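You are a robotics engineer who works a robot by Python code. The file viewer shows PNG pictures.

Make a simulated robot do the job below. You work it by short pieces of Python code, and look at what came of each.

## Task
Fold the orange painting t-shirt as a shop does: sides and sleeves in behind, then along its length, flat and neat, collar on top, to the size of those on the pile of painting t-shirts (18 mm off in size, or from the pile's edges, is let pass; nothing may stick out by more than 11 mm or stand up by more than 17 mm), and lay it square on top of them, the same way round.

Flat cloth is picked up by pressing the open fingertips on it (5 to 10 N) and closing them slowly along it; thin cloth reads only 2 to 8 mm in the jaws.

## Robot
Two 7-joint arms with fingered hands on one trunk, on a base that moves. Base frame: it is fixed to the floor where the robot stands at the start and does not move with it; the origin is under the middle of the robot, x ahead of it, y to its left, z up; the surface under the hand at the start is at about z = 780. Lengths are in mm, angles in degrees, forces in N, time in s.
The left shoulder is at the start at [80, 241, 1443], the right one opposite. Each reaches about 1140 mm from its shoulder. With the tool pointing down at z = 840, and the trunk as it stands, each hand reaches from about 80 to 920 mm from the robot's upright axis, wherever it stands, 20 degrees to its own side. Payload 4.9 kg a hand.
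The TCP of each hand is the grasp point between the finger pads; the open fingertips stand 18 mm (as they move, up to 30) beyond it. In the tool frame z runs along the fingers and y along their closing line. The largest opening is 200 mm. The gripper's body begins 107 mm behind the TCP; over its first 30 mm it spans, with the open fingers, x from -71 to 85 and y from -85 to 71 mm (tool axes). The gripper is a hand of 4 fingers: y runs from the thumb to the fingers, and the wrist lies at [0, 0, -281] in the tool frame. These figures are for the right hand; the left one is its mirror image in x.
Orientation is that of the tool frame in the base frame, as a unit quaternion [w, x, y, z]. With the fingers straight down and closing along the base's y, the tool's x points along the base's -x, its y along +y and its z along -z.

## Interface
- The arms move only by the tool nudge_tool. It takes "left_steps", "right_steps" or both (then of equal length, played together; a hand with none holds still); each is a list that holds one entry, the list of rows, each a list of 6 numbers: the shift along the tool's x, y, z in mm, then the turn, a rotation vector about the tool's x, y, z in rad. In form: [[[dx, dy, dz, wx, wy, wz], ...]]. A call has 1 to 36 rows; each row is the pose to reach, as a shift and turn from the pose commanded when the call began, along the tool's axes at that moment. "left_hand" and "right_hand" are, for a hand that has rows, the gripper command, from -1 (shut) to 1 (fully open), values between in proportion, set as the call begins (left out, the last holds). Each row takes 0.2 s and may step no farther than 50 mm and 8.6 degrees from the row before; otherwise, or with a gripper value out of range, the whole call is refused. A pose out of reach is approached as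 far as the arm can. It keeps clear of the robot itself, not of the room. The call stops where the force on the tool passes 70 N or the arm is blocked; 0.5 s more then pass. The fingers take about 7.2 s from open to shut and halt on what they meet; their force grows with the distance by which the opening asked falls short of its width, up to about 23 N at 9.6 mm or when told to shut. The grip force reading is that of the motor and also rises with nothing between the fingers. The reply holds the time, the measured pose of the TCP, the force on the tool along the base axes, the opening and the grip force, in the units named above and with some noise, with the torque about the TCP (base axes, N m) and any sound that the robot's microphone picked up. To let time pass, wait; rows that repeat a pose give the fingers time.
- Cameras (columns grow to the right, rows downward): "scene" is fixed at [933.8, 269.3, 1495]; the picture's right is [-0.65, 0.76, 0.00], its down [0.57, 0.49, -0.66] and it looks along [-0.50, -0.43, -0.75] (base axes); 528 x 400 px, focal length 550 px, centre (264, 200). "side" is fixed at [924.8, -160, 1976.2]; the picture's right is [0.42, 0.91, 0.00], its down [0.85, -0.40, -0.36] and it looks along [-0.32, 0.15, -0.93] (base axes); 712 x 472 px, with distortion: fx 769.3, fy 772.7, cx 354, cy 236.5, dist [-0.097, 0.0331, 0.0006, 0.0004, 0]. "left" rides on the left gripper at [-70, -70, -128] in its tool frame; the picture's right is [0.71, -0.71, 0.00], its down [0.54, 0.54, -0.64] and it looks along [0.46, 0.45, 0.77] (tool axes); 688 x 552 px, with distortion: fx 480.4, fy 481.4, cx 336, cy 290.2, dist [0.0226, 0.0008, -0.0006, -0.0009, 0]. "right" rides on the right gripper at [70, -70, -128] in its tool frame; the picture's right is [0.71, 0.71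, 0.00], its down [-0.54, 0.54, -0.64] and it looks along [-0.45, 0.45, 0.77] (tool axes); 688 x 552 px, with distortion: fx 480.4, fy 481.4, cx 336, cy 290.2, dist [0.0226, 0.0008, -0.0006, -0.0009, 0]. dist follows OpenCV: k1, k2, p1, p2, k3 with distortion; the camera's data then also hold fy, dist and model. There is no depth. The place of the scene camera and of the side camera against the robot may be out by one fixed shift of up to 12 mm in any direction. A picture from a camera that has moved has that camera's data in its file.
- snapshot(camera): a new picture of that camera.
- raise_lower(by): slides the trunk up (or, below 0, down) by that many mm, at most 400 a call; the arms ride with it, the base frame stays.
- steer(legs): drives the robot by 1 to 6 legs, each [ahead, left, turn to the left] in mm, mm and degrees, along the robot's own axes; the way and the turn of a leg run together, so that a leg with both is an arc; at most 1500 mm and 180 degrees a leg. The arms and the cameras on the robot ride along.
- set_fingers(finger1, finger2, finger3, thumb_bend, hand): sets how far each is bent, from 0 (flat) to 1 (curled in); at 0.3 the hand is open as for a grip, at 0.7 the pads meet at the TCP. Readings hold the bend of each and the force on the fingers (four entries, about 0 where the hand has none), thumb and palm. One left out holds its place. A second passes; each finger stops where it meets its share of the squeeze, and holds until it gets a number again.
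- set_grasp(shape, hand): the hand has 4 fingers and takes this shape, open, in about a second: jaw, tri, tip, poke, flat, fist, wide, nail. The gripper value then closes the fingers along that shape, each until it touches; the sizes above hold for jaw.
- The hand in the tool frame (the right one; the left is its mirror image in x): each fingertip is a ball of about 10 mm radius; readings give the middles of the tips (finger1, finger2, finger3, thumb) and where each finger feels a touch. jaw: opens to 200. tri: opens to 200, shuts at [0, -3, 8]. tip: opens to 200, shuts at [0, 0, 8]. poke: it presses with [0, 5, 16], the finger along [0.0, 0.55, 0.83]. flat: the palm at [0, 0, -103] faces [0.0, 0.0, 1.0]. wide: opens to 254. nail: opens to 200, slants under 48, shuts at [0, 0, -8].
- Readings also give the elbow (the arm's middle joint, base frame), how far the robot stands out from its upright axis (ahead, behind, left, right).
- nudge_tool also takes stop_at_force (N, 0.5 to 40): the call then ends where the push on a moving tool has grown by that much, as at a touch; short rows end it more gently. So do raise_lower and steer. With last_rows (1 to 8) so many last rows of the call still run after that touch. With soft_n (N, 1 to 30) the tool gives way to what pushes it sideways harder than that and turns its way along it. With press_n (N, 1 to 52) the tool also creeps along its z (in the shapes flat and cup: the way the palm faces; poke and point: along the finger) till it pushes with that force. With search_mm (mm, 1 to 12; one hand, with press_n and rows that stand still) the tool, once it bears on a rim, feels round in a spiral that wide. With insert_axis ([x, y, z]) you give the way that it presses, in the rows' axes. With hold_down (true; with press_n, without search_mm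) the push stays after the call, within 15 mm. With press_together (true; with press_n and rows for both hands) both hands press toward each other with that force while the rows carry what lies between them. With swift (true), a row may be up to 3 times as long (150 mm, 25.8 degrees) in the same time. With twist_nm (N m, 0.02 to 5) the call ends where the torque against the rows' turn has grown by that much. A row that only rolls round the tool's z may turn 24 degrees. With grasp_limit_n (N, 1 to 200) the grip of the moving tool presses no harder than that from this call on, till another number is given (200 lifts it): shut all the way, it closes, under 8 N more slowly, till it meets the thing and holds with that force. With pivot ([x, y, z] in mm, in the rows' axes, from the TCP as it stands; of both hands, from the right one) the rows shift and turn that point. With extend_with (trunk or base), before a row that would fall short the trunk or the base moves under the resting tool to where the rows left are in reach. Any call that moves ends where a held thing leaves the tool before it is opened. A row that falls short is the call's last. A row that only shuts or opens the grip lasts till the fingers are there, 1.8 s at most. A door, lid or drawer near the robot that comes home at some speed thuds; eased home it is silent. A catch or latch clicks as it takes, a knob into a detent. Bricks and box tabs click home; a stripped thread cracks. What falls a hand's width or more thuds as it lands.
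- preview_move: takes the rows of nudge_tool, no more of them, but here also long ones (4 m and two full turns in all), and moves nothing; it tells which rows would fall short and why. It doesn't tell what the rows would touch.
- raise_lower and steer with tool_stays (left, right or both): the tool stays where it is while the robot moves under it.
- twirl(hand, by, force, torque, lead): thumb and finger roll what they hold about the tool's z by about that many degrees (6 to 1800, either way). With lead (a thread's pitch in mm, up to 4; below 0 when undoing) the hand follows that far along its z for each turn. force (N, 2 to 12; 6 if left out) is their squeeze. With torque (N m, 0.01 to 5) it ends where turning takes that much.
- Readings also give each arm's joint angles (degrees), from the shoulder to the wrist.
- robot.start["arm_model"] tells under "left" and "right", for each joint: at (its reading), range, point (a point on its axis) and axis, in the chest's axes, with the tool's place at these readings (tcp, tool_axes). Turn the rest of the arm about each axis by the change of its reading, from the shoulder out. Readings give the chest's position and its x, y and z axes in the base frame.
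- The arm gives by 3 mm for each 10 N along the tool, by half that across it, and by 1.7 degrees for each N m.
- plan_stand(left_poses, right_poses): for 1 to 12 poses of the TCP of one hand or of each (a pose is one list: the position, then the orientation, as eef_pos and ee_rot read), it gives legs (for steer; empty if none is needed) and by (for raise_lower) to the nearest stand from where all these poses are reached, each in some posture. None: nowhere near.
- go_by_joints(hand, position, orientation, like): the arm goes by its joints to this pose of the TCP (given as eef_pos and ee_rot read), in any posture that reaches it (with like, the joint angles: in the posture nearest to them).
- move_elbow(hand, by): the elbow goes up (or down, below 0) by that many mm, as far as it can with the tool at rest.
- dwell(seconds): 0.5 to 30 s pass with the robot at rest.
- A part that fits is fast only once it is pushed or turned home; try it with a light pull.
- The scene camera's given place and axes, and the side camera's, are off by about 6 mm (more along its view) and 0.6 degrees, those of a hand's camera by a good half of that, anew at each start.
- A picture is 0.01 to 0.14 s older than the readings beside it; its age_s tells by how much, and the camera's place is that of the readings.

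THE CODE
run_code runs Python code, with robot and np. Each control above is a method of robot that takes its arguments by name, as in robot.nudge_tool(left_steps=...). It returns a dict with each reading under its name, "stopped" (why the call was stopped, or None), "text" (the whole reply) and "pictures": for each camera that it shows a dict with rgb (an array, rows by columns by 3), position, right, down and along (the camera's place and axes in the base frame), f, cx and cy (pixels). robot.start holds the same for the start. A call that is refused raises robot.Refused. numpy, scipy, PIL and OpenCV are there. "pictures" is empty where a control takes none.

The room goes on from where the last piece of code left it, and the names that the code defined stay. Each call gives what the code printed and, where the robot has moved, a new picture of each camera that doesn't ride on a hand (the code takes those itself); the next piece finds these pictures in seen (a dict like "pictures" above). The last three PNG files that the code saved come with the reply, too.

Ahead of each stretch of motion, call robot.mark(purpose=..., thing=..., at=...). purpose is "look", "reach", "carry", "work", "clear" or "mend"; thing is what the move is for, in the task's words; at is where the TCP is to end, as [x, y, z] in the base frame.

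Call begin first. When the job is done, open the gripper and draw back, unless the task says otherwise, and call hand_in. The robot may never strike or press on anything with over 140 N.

Request:
begin()

```text
The code runs in /workdir/runs/start0.
t: 0.0
left_eef_pos: [555.2, 192.0, 1080.7]
left_ee_rot: [0.0, 0.001, 1.0, 0.0]
left_wrist_force: [0.0, 0.0, 0.0]
left_moment: [0.0, 0.0, 0.0]
left_grip_width: 199.8
left_finger_force: 0.0
left_shape: jaw
left_bend: [0.3, 0.3, 0.3, 0.3]
left_finger forces: [0.0, 0.1, 0.1, 0.0, 0.1, 0.1]
left_fingertips: [[-110.6, -0.2, 7.7], [-0.3, 109.5, 8.2], [110.2, 0.5, 8.4], [0.0, -110.2, 7.6]]
left_joint angles: [53.2, 81.6, -96.0, 123.9, -100.6, 89.7, -18.9]
left_elbow: [378.0, 570.0, 1373.0]
right_eef_pos: [622.8, -336.2, 1054.7]
right_ee_rot: [-0.001, 0.0, 1.0, 0.0]
right_wrist_force: [0.0, 0.0, 0.0]
right_moment: [0.0, 0.0, 0.0]
right_grip_width: 199.8
right_finger_force: 0.0
right_shape: jaw
right_bend: [0.3, 0.3, 0.3, 0.3]
right_finger forces: [0.0, 0.0, 0.0, 0.0, 0.0, 0.0]
right_fingertips: [[109.7, -0.1, 8.3], [-0.3, 108.8, 8.3], [-108.6, 0.1, 8.3], [0.3, -109.4, 8.1]]
right_joint angles: [60.8, 52.6, -73.3, 111.0, 57.3, -115.4, -53.0]
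right_elbow: [291.0, -538.0, 1181.0]
trunk travel left (down, up): [-461.0, 379.0]
robot x, y, heading: [-3.6, -1.5, -0.1]
stands out: [740.0, 300.0, 650.0, 630.0]
chest position: [6.2, -0.3, 1442.9]
chest axes: [[1.0, 0.0, -0.0043], [0.0, 1.0, 0.0002], [0.0043, -0.0002, 1.0]]
at 0 s; pictures: scene, side
```

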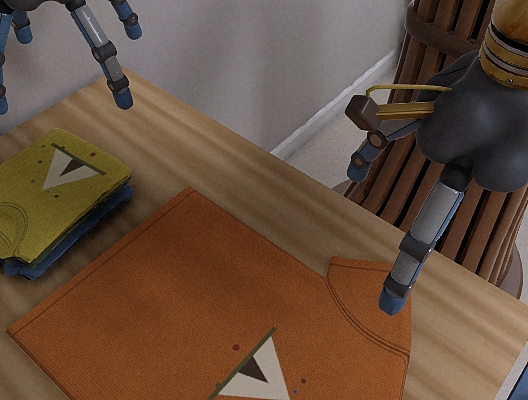

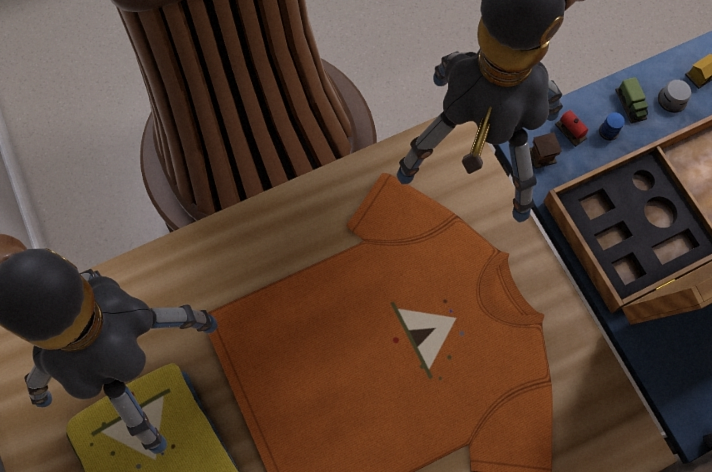

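```python
from PIL import Image
import cv2, json
print(robot.start.keys())
P={}
for c in ['scene','side','left','right']:
    r=robot.snapshot(camera=c)
    p=r['pictures'][c]; P[c]=p
    print(c,{k:v for k,v in p.items() if k!='rgb'})
def sv(name,rgb,s=1):
    im=Image.fromarray(rgb)
    if s!=1: im=im.resize((int(im.width*s),int(im.height*s)),Image.LANCZOS)
    im.save(name)
sv('l.png',P['left']['rgb'],1.5);sv('r.png',P['right']['rgb'],1.5);sv('s.png',P['side']['rgb'],2)
print(robot.start['arm_model'])
print(r['text'])
```

```text
dict_keys(['stopped', 'text', 't', 'left_eef_pos', 'left_ee_rot', 'left_wrist_force', 'left_moment', 'left_grip_width', 'left_finger_force', 'left_shape', 'left_bend', 'left_finger forces', 'left_fingertips', 'left_joint angles', 'left_elbow', 'right_eef_pos', 'right_ee_rot', 'right_wrist_force', 'right_moment', 'right_grip_width', 'right_finger_force', 'right_shape', 'right_bend', 'right_finger forces', 'right_fingertips', 'right_joint angles', 'right_elbow', 'trunk travel left (down, up)', 'robot x, y, heading', 'stands out', 'chest position', 'chest axes', 'pictures', 'arm_model'])
scene {'position': array([ 933.8,  269.3, 1495. ]), 'right': array([-0.6474,  0.7622,  0.    ]), 'down': array([ 0.5741,  0.4876, -0.6578]), 'along': array([-0.5013, -0.4258, -0.7532]), 'f': 549.5, 'cx': 264.0, 'cy': 200.0, 'age_s': 0.108}
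side {'position': array([ 924.8, -160. , 1976.2]), 'right': array([0.4242, 0.9056, 0.    ]), 'down': array([ 0.8457, -0.3962, -0.3575]), 'along': array([-0.3238,  0.1517, -0.9339]), 'f': 769.3, 'cx': 354.0, 'cy': 236.5, 'fy': 772.7, 'dist': array([-0.097 ,  0.0331,  0.0006,  0.0004,  0.    ]), 'model': 'radial', 'age_s': 0.105}
left {'position': array([ 624. ,  123.3, 1208.5]), 'right': array([-7.079e-01, -7.063e-01, -2.000e-04]), 'down': array([-0.5405,  0.5416,  0.6437]), 'along': array([-0.4545,  0.4559, -0.7653]), 'f': 480.4, 'cx': 336.0, 'cy': 290.2, 'fy': 481.4, 'dist': array([ 0.0226,  0.0008, -0.0006, -0.0009,  0.    ]), 'model': 'radial', 'age_s': 0.025}
right {'position': array([ 553.2, -405.9, 1182. ]), 'right': array([-0.7064,  0.7078,  0.0021]), 'down': array([0.5438, 0.5409, 0.6417]), 'along': array([ 0.4531,  0.4545, -0.7669]), 'f': 480.4, 'cx': 336.0, 'cy': 290.2, 'fy': 481.4, 'dist': array([ 0.0226,  0.0008, -0.0006, -0.0009,  0.    ]), 'model': 'radial', 'age_s': 0.025}
{'left': {'at': [53.18, 81.56, -96.03, 123.9, -100.58, 89.66, -18.87], 'range': [[-107.0, 107.0], [-66.0, 124.0], [-147.0, 147.0], [2.0, 147.0], [-164.0, 164.0], [-115.0, 115.0], [-172.0, 172.0]], 'point': [[73.4, 241.3, 110.7], [73.8, 241.3, 0.4], [153.5, 347.5, -19.0], [371.8, 570.2, -68.3], [453.0, 458.3, -76.0], [543.5, 192.6, -76.8], [544.1, 192.6, -146.8]], 'axis': [[-0.0043, 0.0002, 1.0], [0.8005, -0.5993, 0.0036], [-0.5934, -0.7919, 0.1444], [-0.1673, -0.0541, -0.9844], [-0.3226, 0.9465, 0.0029], [0.9465, 0.3226, 0.0078], [-0.0084, 0.0004, 1.0]], 'slides': [False, False, False, False, False, False, False], 'tcp': [545.9, 192.5, -357.5], 'tool_axes': [[-1.0, 0.0009, -0.0084], [0.0009, 1.0, -0.0004], [0.0084, -0.0004, -1.0]]}, 'right': {'at': [60.79, 52.57, -73.34, 111.02, 57.32, -115.42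, -53.04], 'range': [[-107.0, 107.0], [-66.0, 124.0], [-147.0, 147.0], [2.0, 147.0], [-164.0, 164.0], [-115.0, 115.0], [-172.0, 172.0]], 'point': [[73.4, -240.6, 110.8], [73.8, -240.6, 0.5], [126.2, -333.6, -80.8], [286.4, -537.6, -260.9], [410.1, -487.9, -223.6], [612.0, -335.4, -101.9], [612.4, -335.5, -171.9]], 'axis': [[0.0043, -0.0002, -1.0], [-0.8728, -0.4881, -0.0036], [0.3902, -0.6932, -0.606], [0.0307, -0.648, 0.761], [0.719, 0.5432, 0.4335], [0.601, -0.7993, 0.0047], [0.0066, -0.0009, -1.0]], 'slides': [False, False, False, False, False, False, False], 'tcp': [613.8, -335.7, -382.6], 'tool_axes': [[-1.0, 0.0004, -0.0066], [0.0004, 1.0, -0.0009], [0.0066, -0.0009, -1.0]]}}
taken
at 0 s; pictures: l.png, r.png, s.png
```

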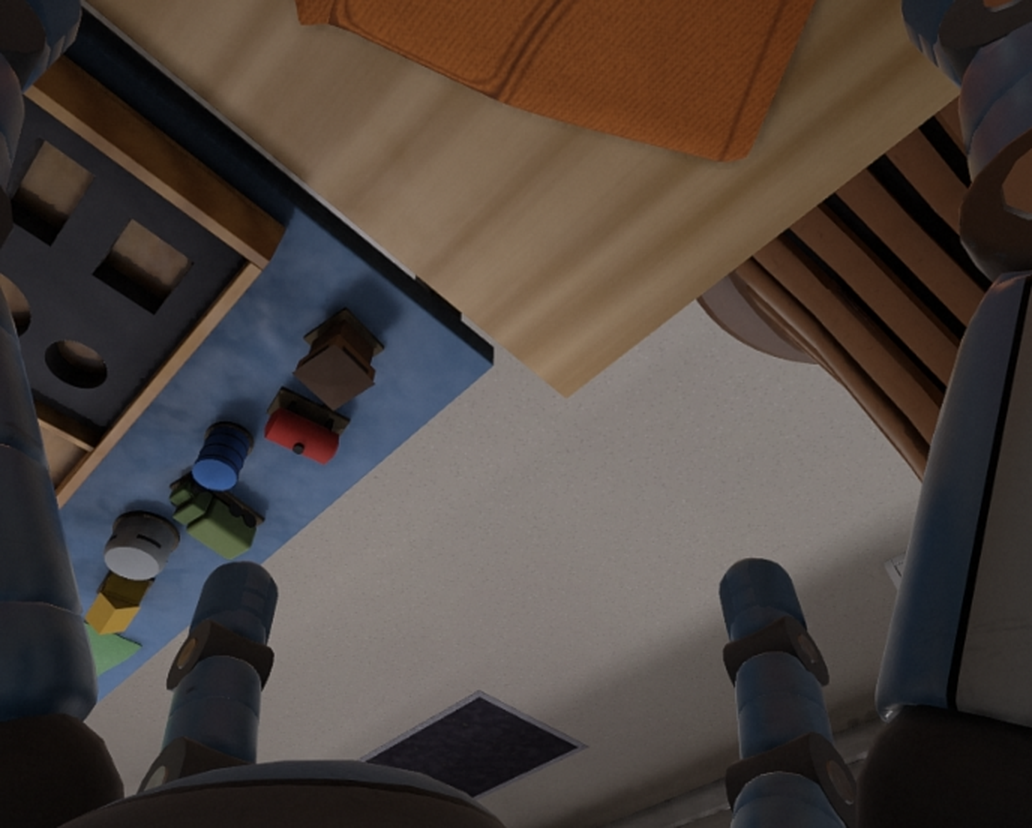

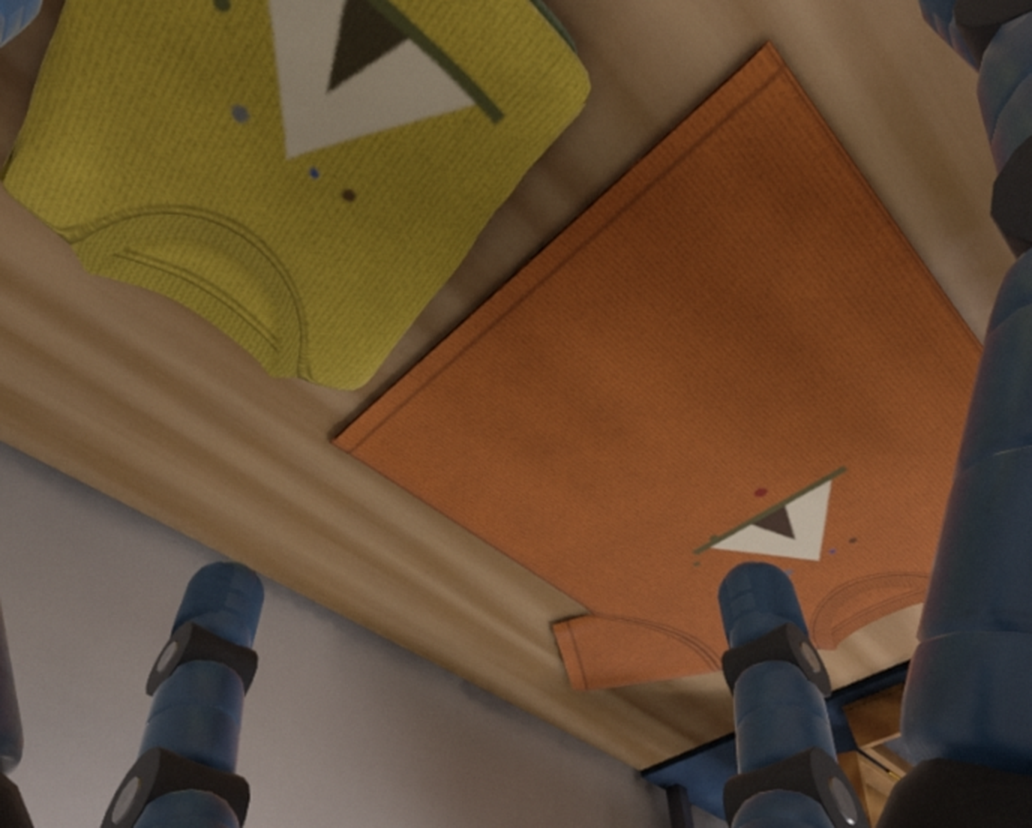

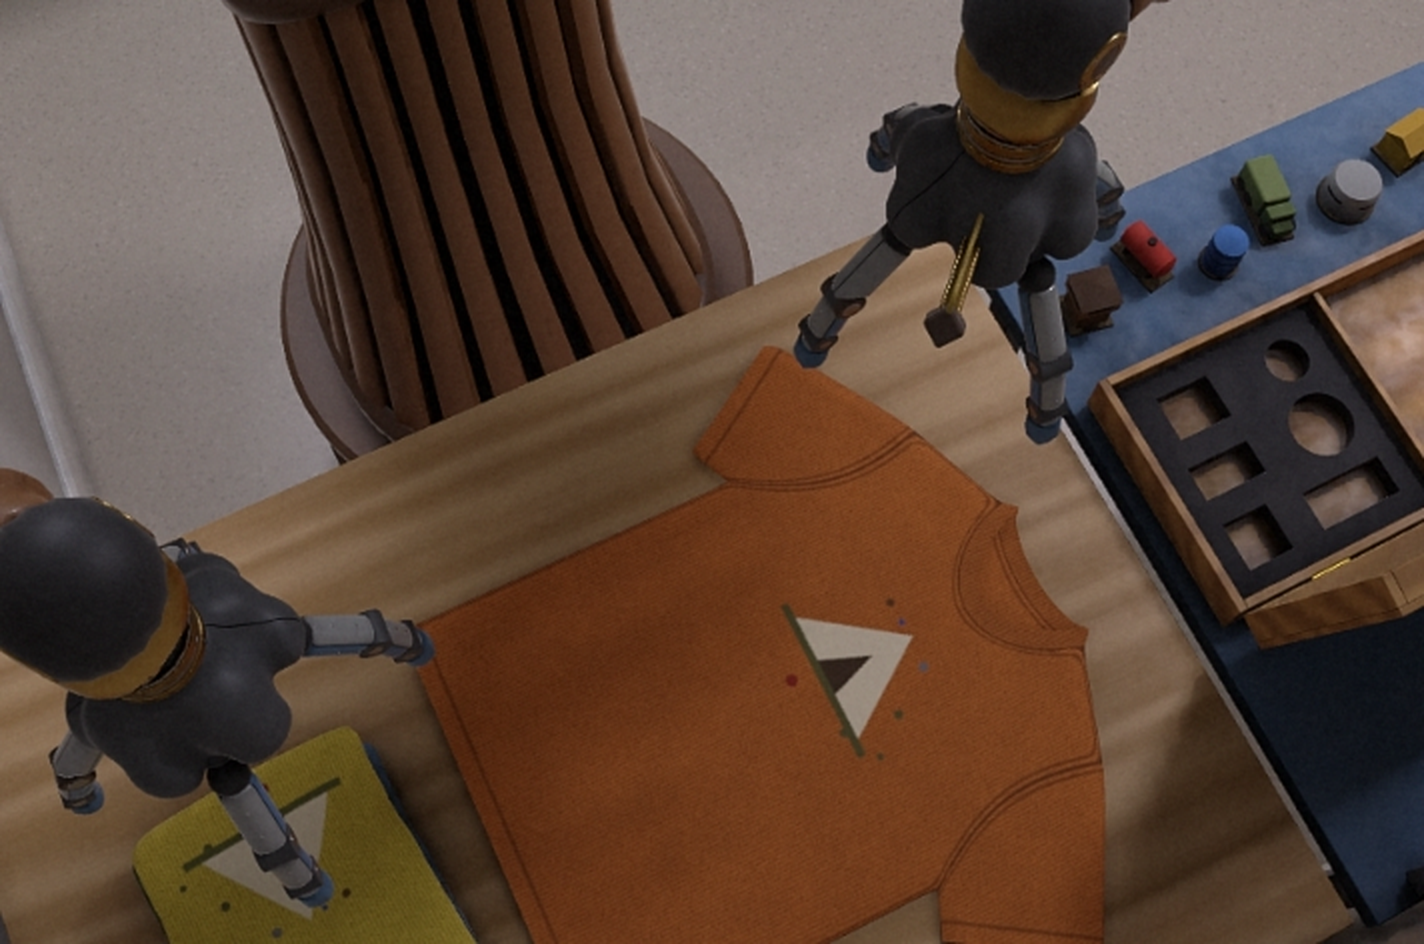

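```python
def proj(p,X):
    X=np.asarray(X,float); d=X-p['position']
    x=d@p['right']; y=d@p['down']; z=d@p['along']
    x=x/z;y=y/z
    if 'dist' in p:
        k1,k2,p1,p2,k3=p['dist']; r2=x*x+y*y
        f=1+k1*r2+k2*r2*r2+k3*r2**3
        x,y=x*f+2*p1*x*y+p2*(r2+2*x*x), y*f+p1*(r2+2*y*y)+2*p2*x*y
    u=p['f']*x+p['cx']; v=p.get('fy',p['f'])*y+p['cy']
    u=np.where(z>0,u,-1e4)
    return np.stack([u,v],-1)
def ray(p,u,v):
    K=np.array([[p['f'],0,p['cx']],[0,p.get('fy',p['f']),p['cy']],[0,0,1.]])
    n=cv2.undistortPoints(np.array([[[u,v]]],float),K,np.array(p.get('dist',np.zeros(5)),float))[0,0]
    d=n[0]*p['right']+n[1]*p['down']+p['along']
    return d/np.linalg.norm(d)
def unp(p,u,v,z=780):
    d=ray(p,u,v); return p['position']+d*(z-p['position'][2])/d[2]
def tri(obs):
    A=np.zeros((3,3));b=np.zeros(3)
    for p,u,v in obs:
        d=ray(p,u,v);M=np.eye(3)-np.outer(d,d);A+=M;b+=M@p['position']
    X=np.linalg.solve(A,b)
    return X,[np.round(proj(p,X)-[u,v],1) for p,u,v in obs]
def ortho(p,z=780,xr=(250,1100),yr=(-650,500),s=1.0,grid=50,gain=1.3):
    # up = +x, left=+y
    xs=np.arange(xr[1],xr[0],-1/s); ys=np.arange(yr[1],yr[0],-1/s)
    Xg,Yg=np.meshgrid(xs,ys,indexing='ij')
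    uv=proj(p,np.stack([Xg,Yg,np.full_like(Xg,z)],-1)).astype(np.float32)
    im=cv2.remap(p['rgb'],uv[...,0],uv[...,1],cv2.INTER_CUBIC)
    im=np.clip(im*gain,0,255).astype(np.uint8)
    if grid:
        ov=im.copy()
        for x in range(int(np.ceil(xr[0]/grid))*grid,xr[1],grid):
            r=int(round((xr[1]-x)*s)); cv2.line(ov,(0,r),(im.shape[1],r),(255,255,255),1); cv2.putText(im,str(x),(2,r-2),0,0.4,(0,255,255),1);cv2.putText(ov,str(x),(2,r-2),0,0.4,(0,255,255),1)
        for y in range(int(np.ceil(yr[0]/grid))*grid,yr[1],grid):
            c=int(round((yr[1]-y)*s)); cv2.line(ov,(c,0),(c,im.shape[0]),(255,255,255),1); cv2.putText(im,str(y),(c+2,12),0,0.4,(0,255,255),1);cv2.putText(ov,str(y),(c+2,12),0,0.4,(0,255,255),1)
        im=cv2.addWeighted(im,0.75,ov,0.25,0)
    return im
sv('o1.png',ortho(P['side']));sv('o2.png',ortho(P['right']));sv('o3.png',ortho(P['scene']))
```

```text
at 0 s; pictures: o1.png, o2.png, o3.png
```

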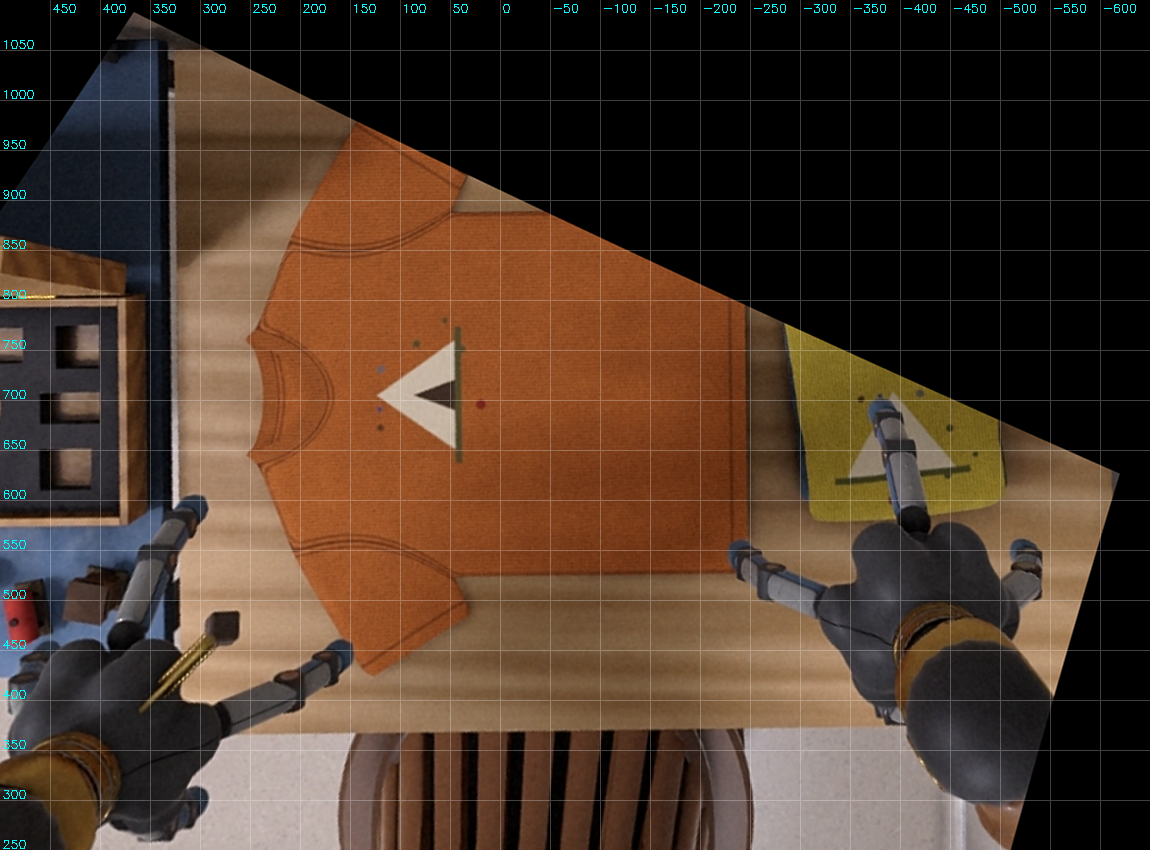

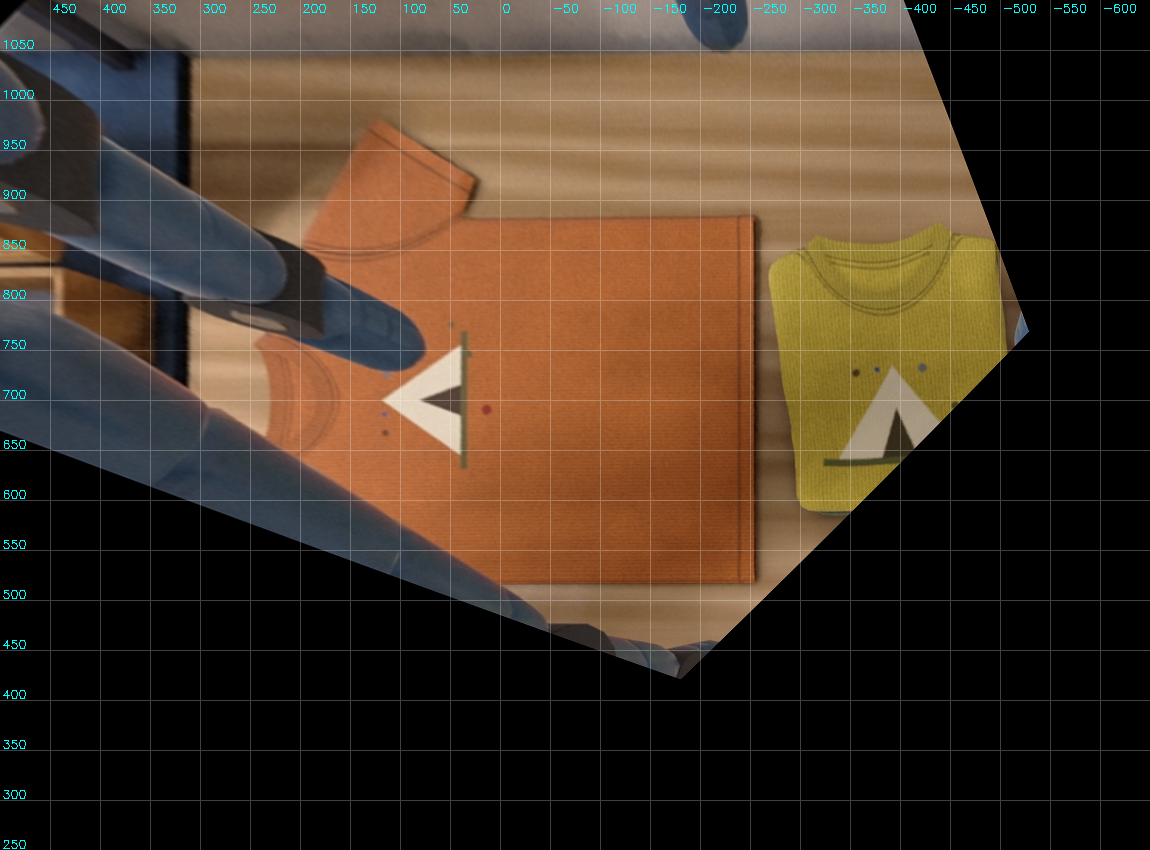

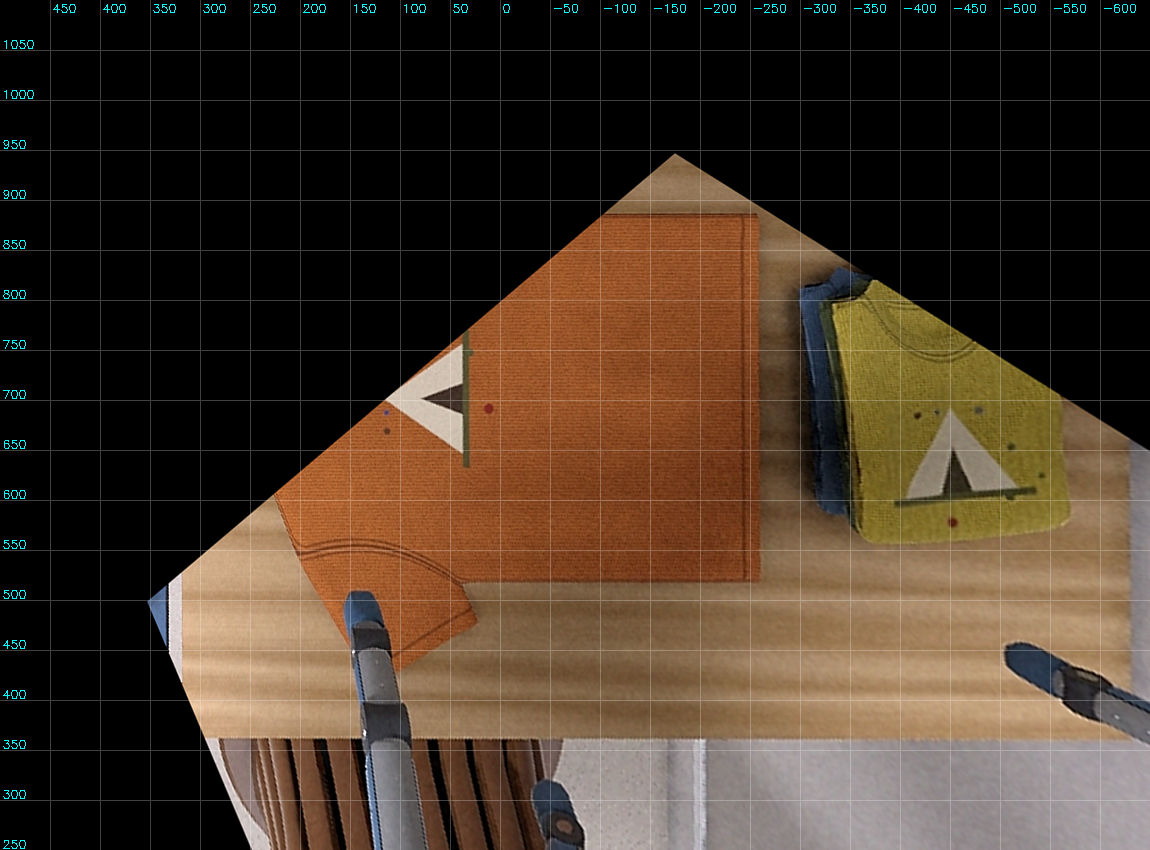

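```python
def avg(c,n=6):
    ims=[];
    for i in range(n):
        p=robot.snapshot(camera=c)['pictures'][c]; ims.append(p['rgb'].astype(np.float32))
    p=dict(p); p['rgb']=np.clip(np.mean(ims,0)+0.5,0,255).astype(np.uint8); return p
P0={c:avg(c) for c in ['scene','side','left','right']}
def crop(p,u0,v0,u1,v1,s=4,gain=1.5,step=20,marks=None):
    im=p['rgb'][v0:v1,u0:u1]
    im=cv2.resize(im,None,fx=s,fy=s,interpolation=cv2.INTER_CUBIC)
    im=np.clip(im*gain,0,255).astype(np.uint8)
    for u in range((u0//step+1)*step,u1,step):
        c=int((u-u0+0.5)*s); cv2.line(im,(c,0),(c,8),(0,255,255),1); cv2.putText(im,str(u),(c-12,20),0,0.4,(0,255,255),1)
    for v in range((v0//step+1)*step,v1,step):
        r=int((v-v0+0.5)*s); cv2.line(im,(0,r),(8,r),(0,255,255),1); cv2.putText(im,str(v),(10,r+4),0,0.4,(0,255,255),1)
    if marks is not None:
        for m in marks:
            cv2.circle(im,(int((m[0]-u0+0.5)*s),int((m[1]-v0+0.5)*s)),4,(0,255,0),1)
    return im
sv('a.png',crop(P0['scene'],0,100,200,300,5));sv('b.png',crop(P0['right'],0,0,420,310,3));sv('c.png',crop(P0['side'],40,330,280,472,5))
```

```text
at 0 s; pictures: a.png, b.png, c.png
```

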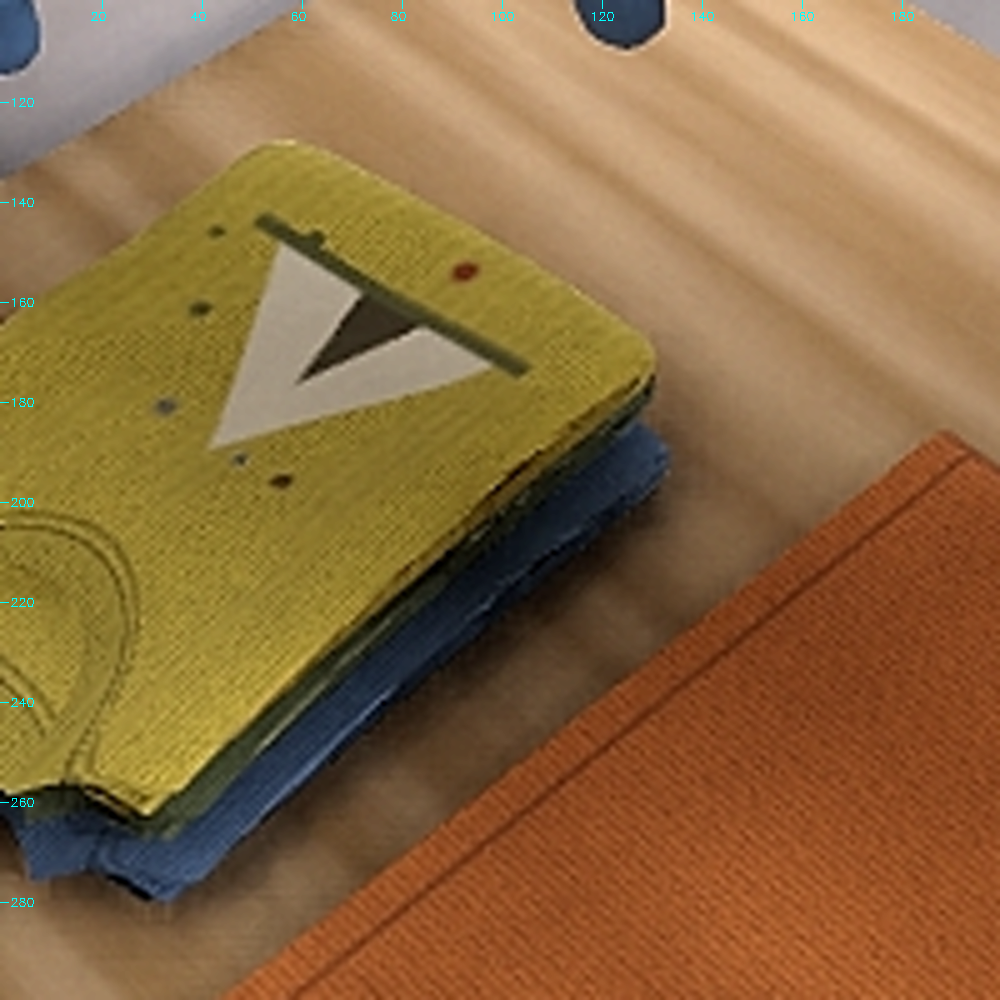

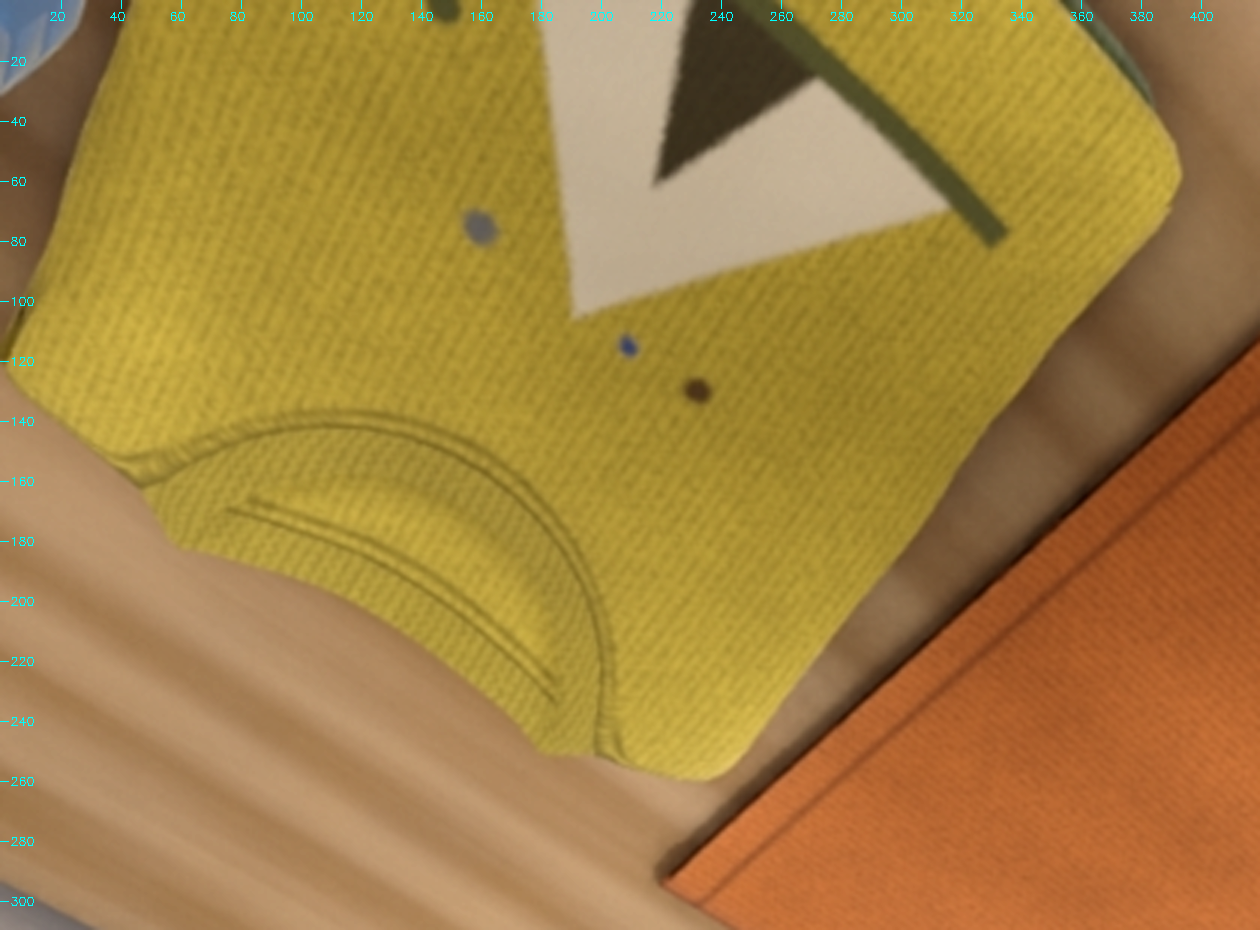

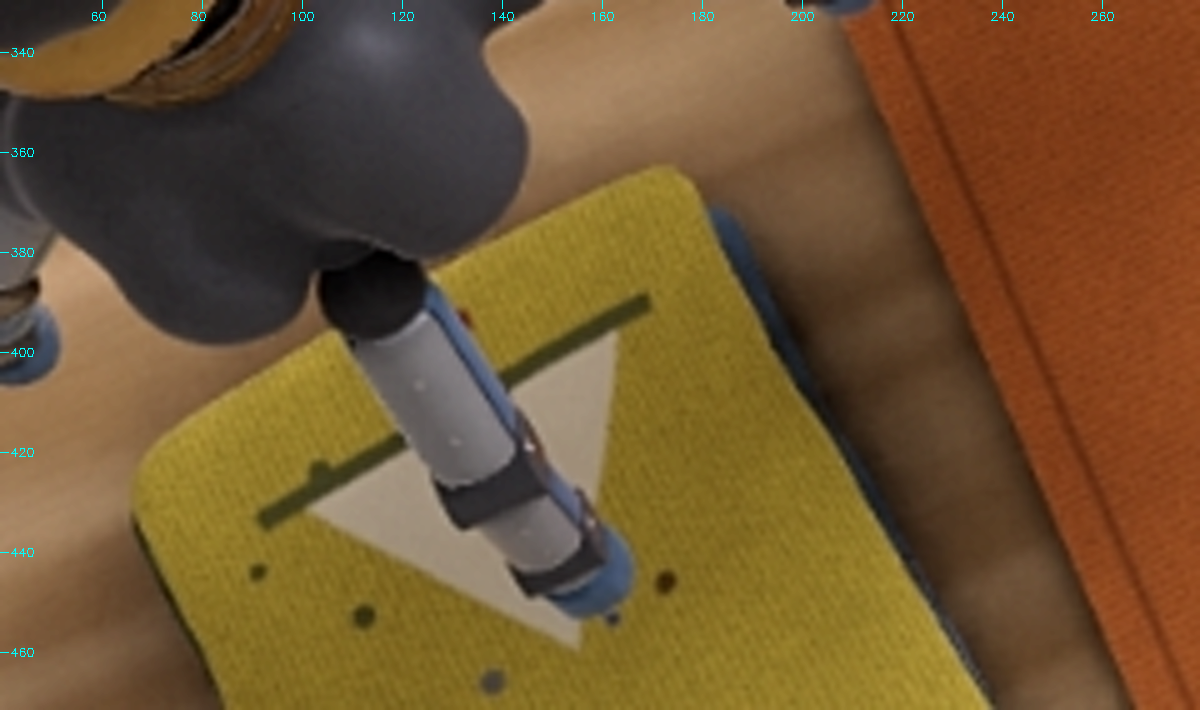

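```python
sv('a.png',crop(P0['scene'],180,230,450,400,4));sv('b.png',crop(P0['right'],340,290,640,480,4));sv('c.png',crop(P0['side'],320,150,580,472,4))
```

```text
at 0 s; pictures: a.png, b.png, c.png
```

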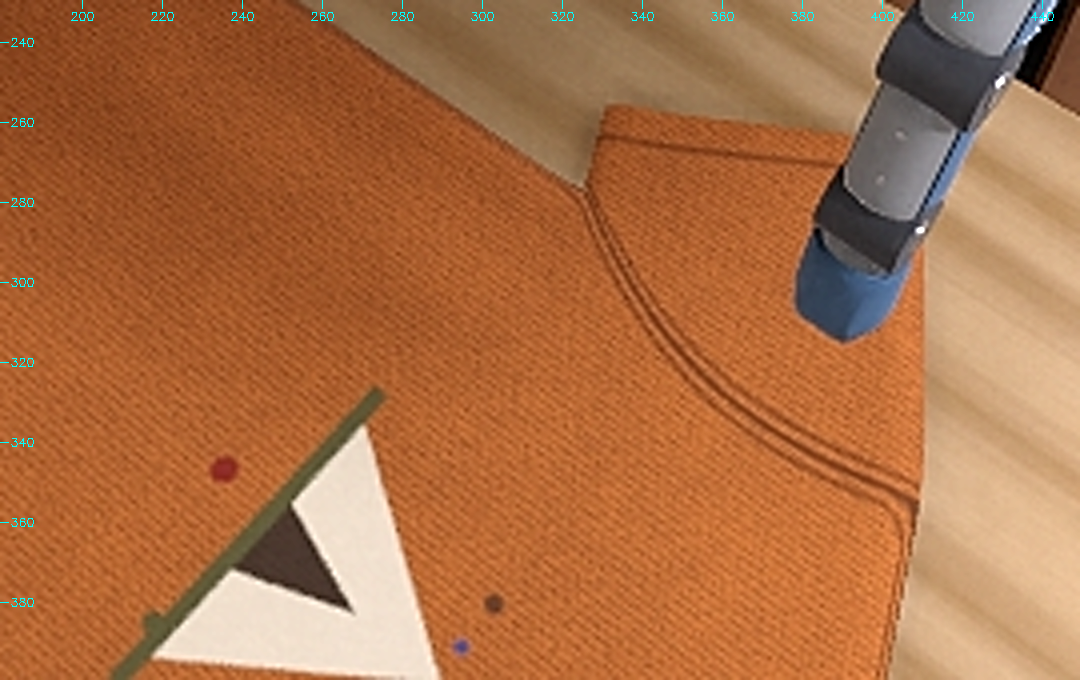

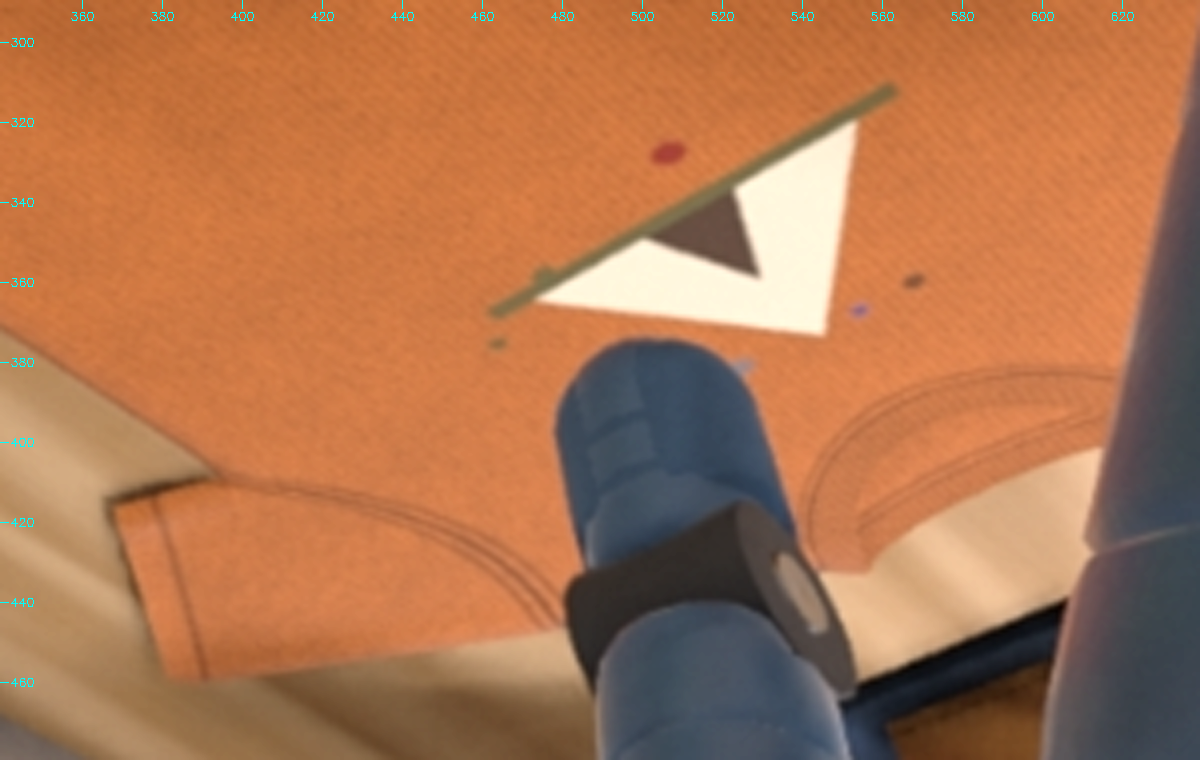

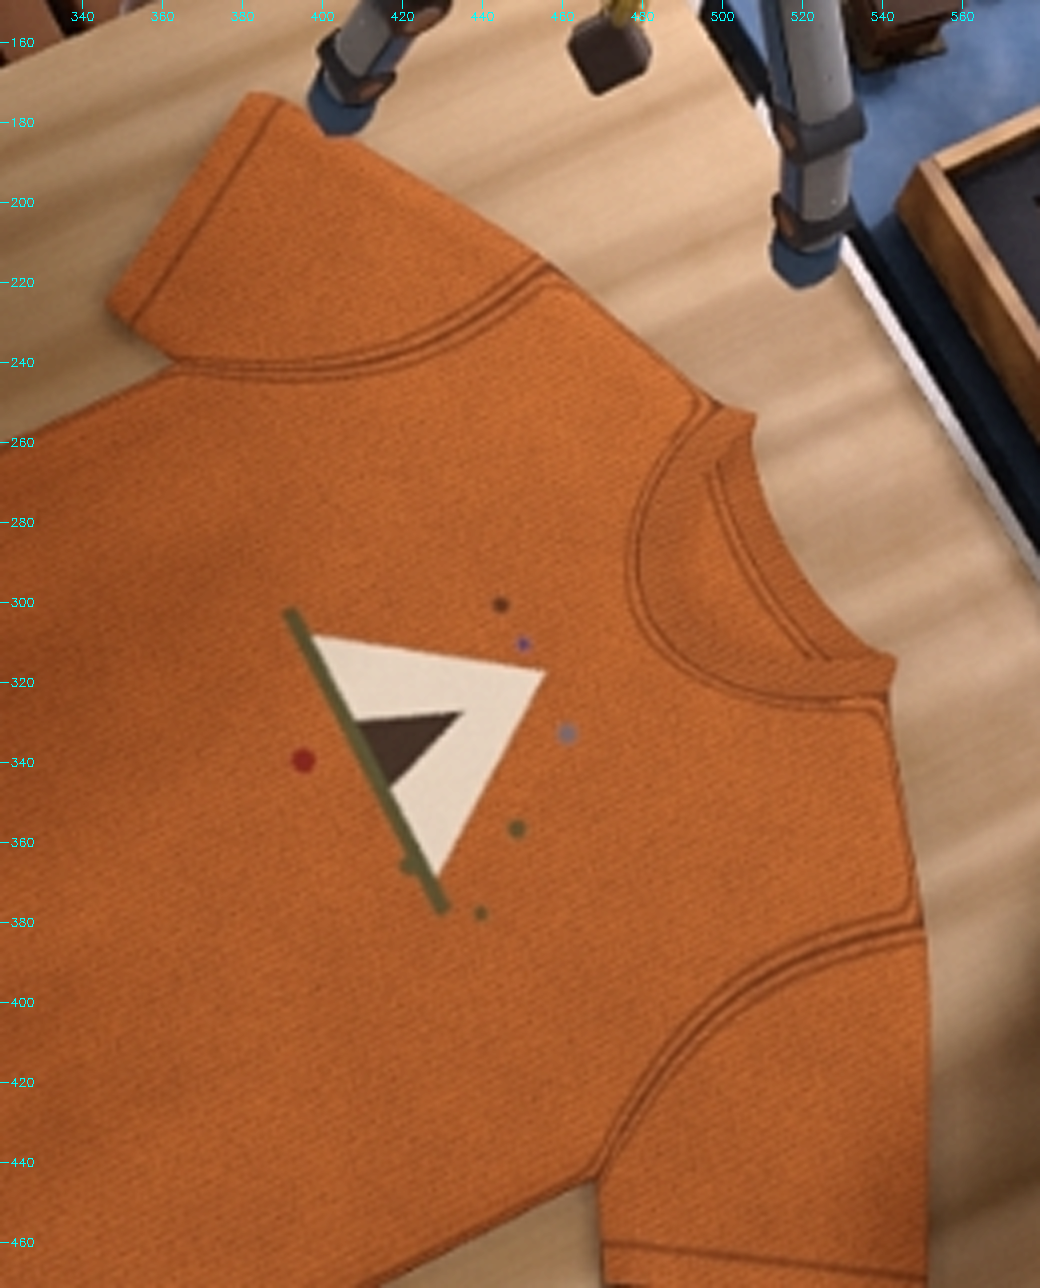

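```python
sv('a.png',crop(P0['left'],0,0,560,330,2));sv('b.png',crop(P0['side'],480,100,712,472,3));sv('c.png',crop(P0['right'],460,0,560,80,8,step=10))
```

```text
at 0 s; pictures: a.png, b.png, c.png
```

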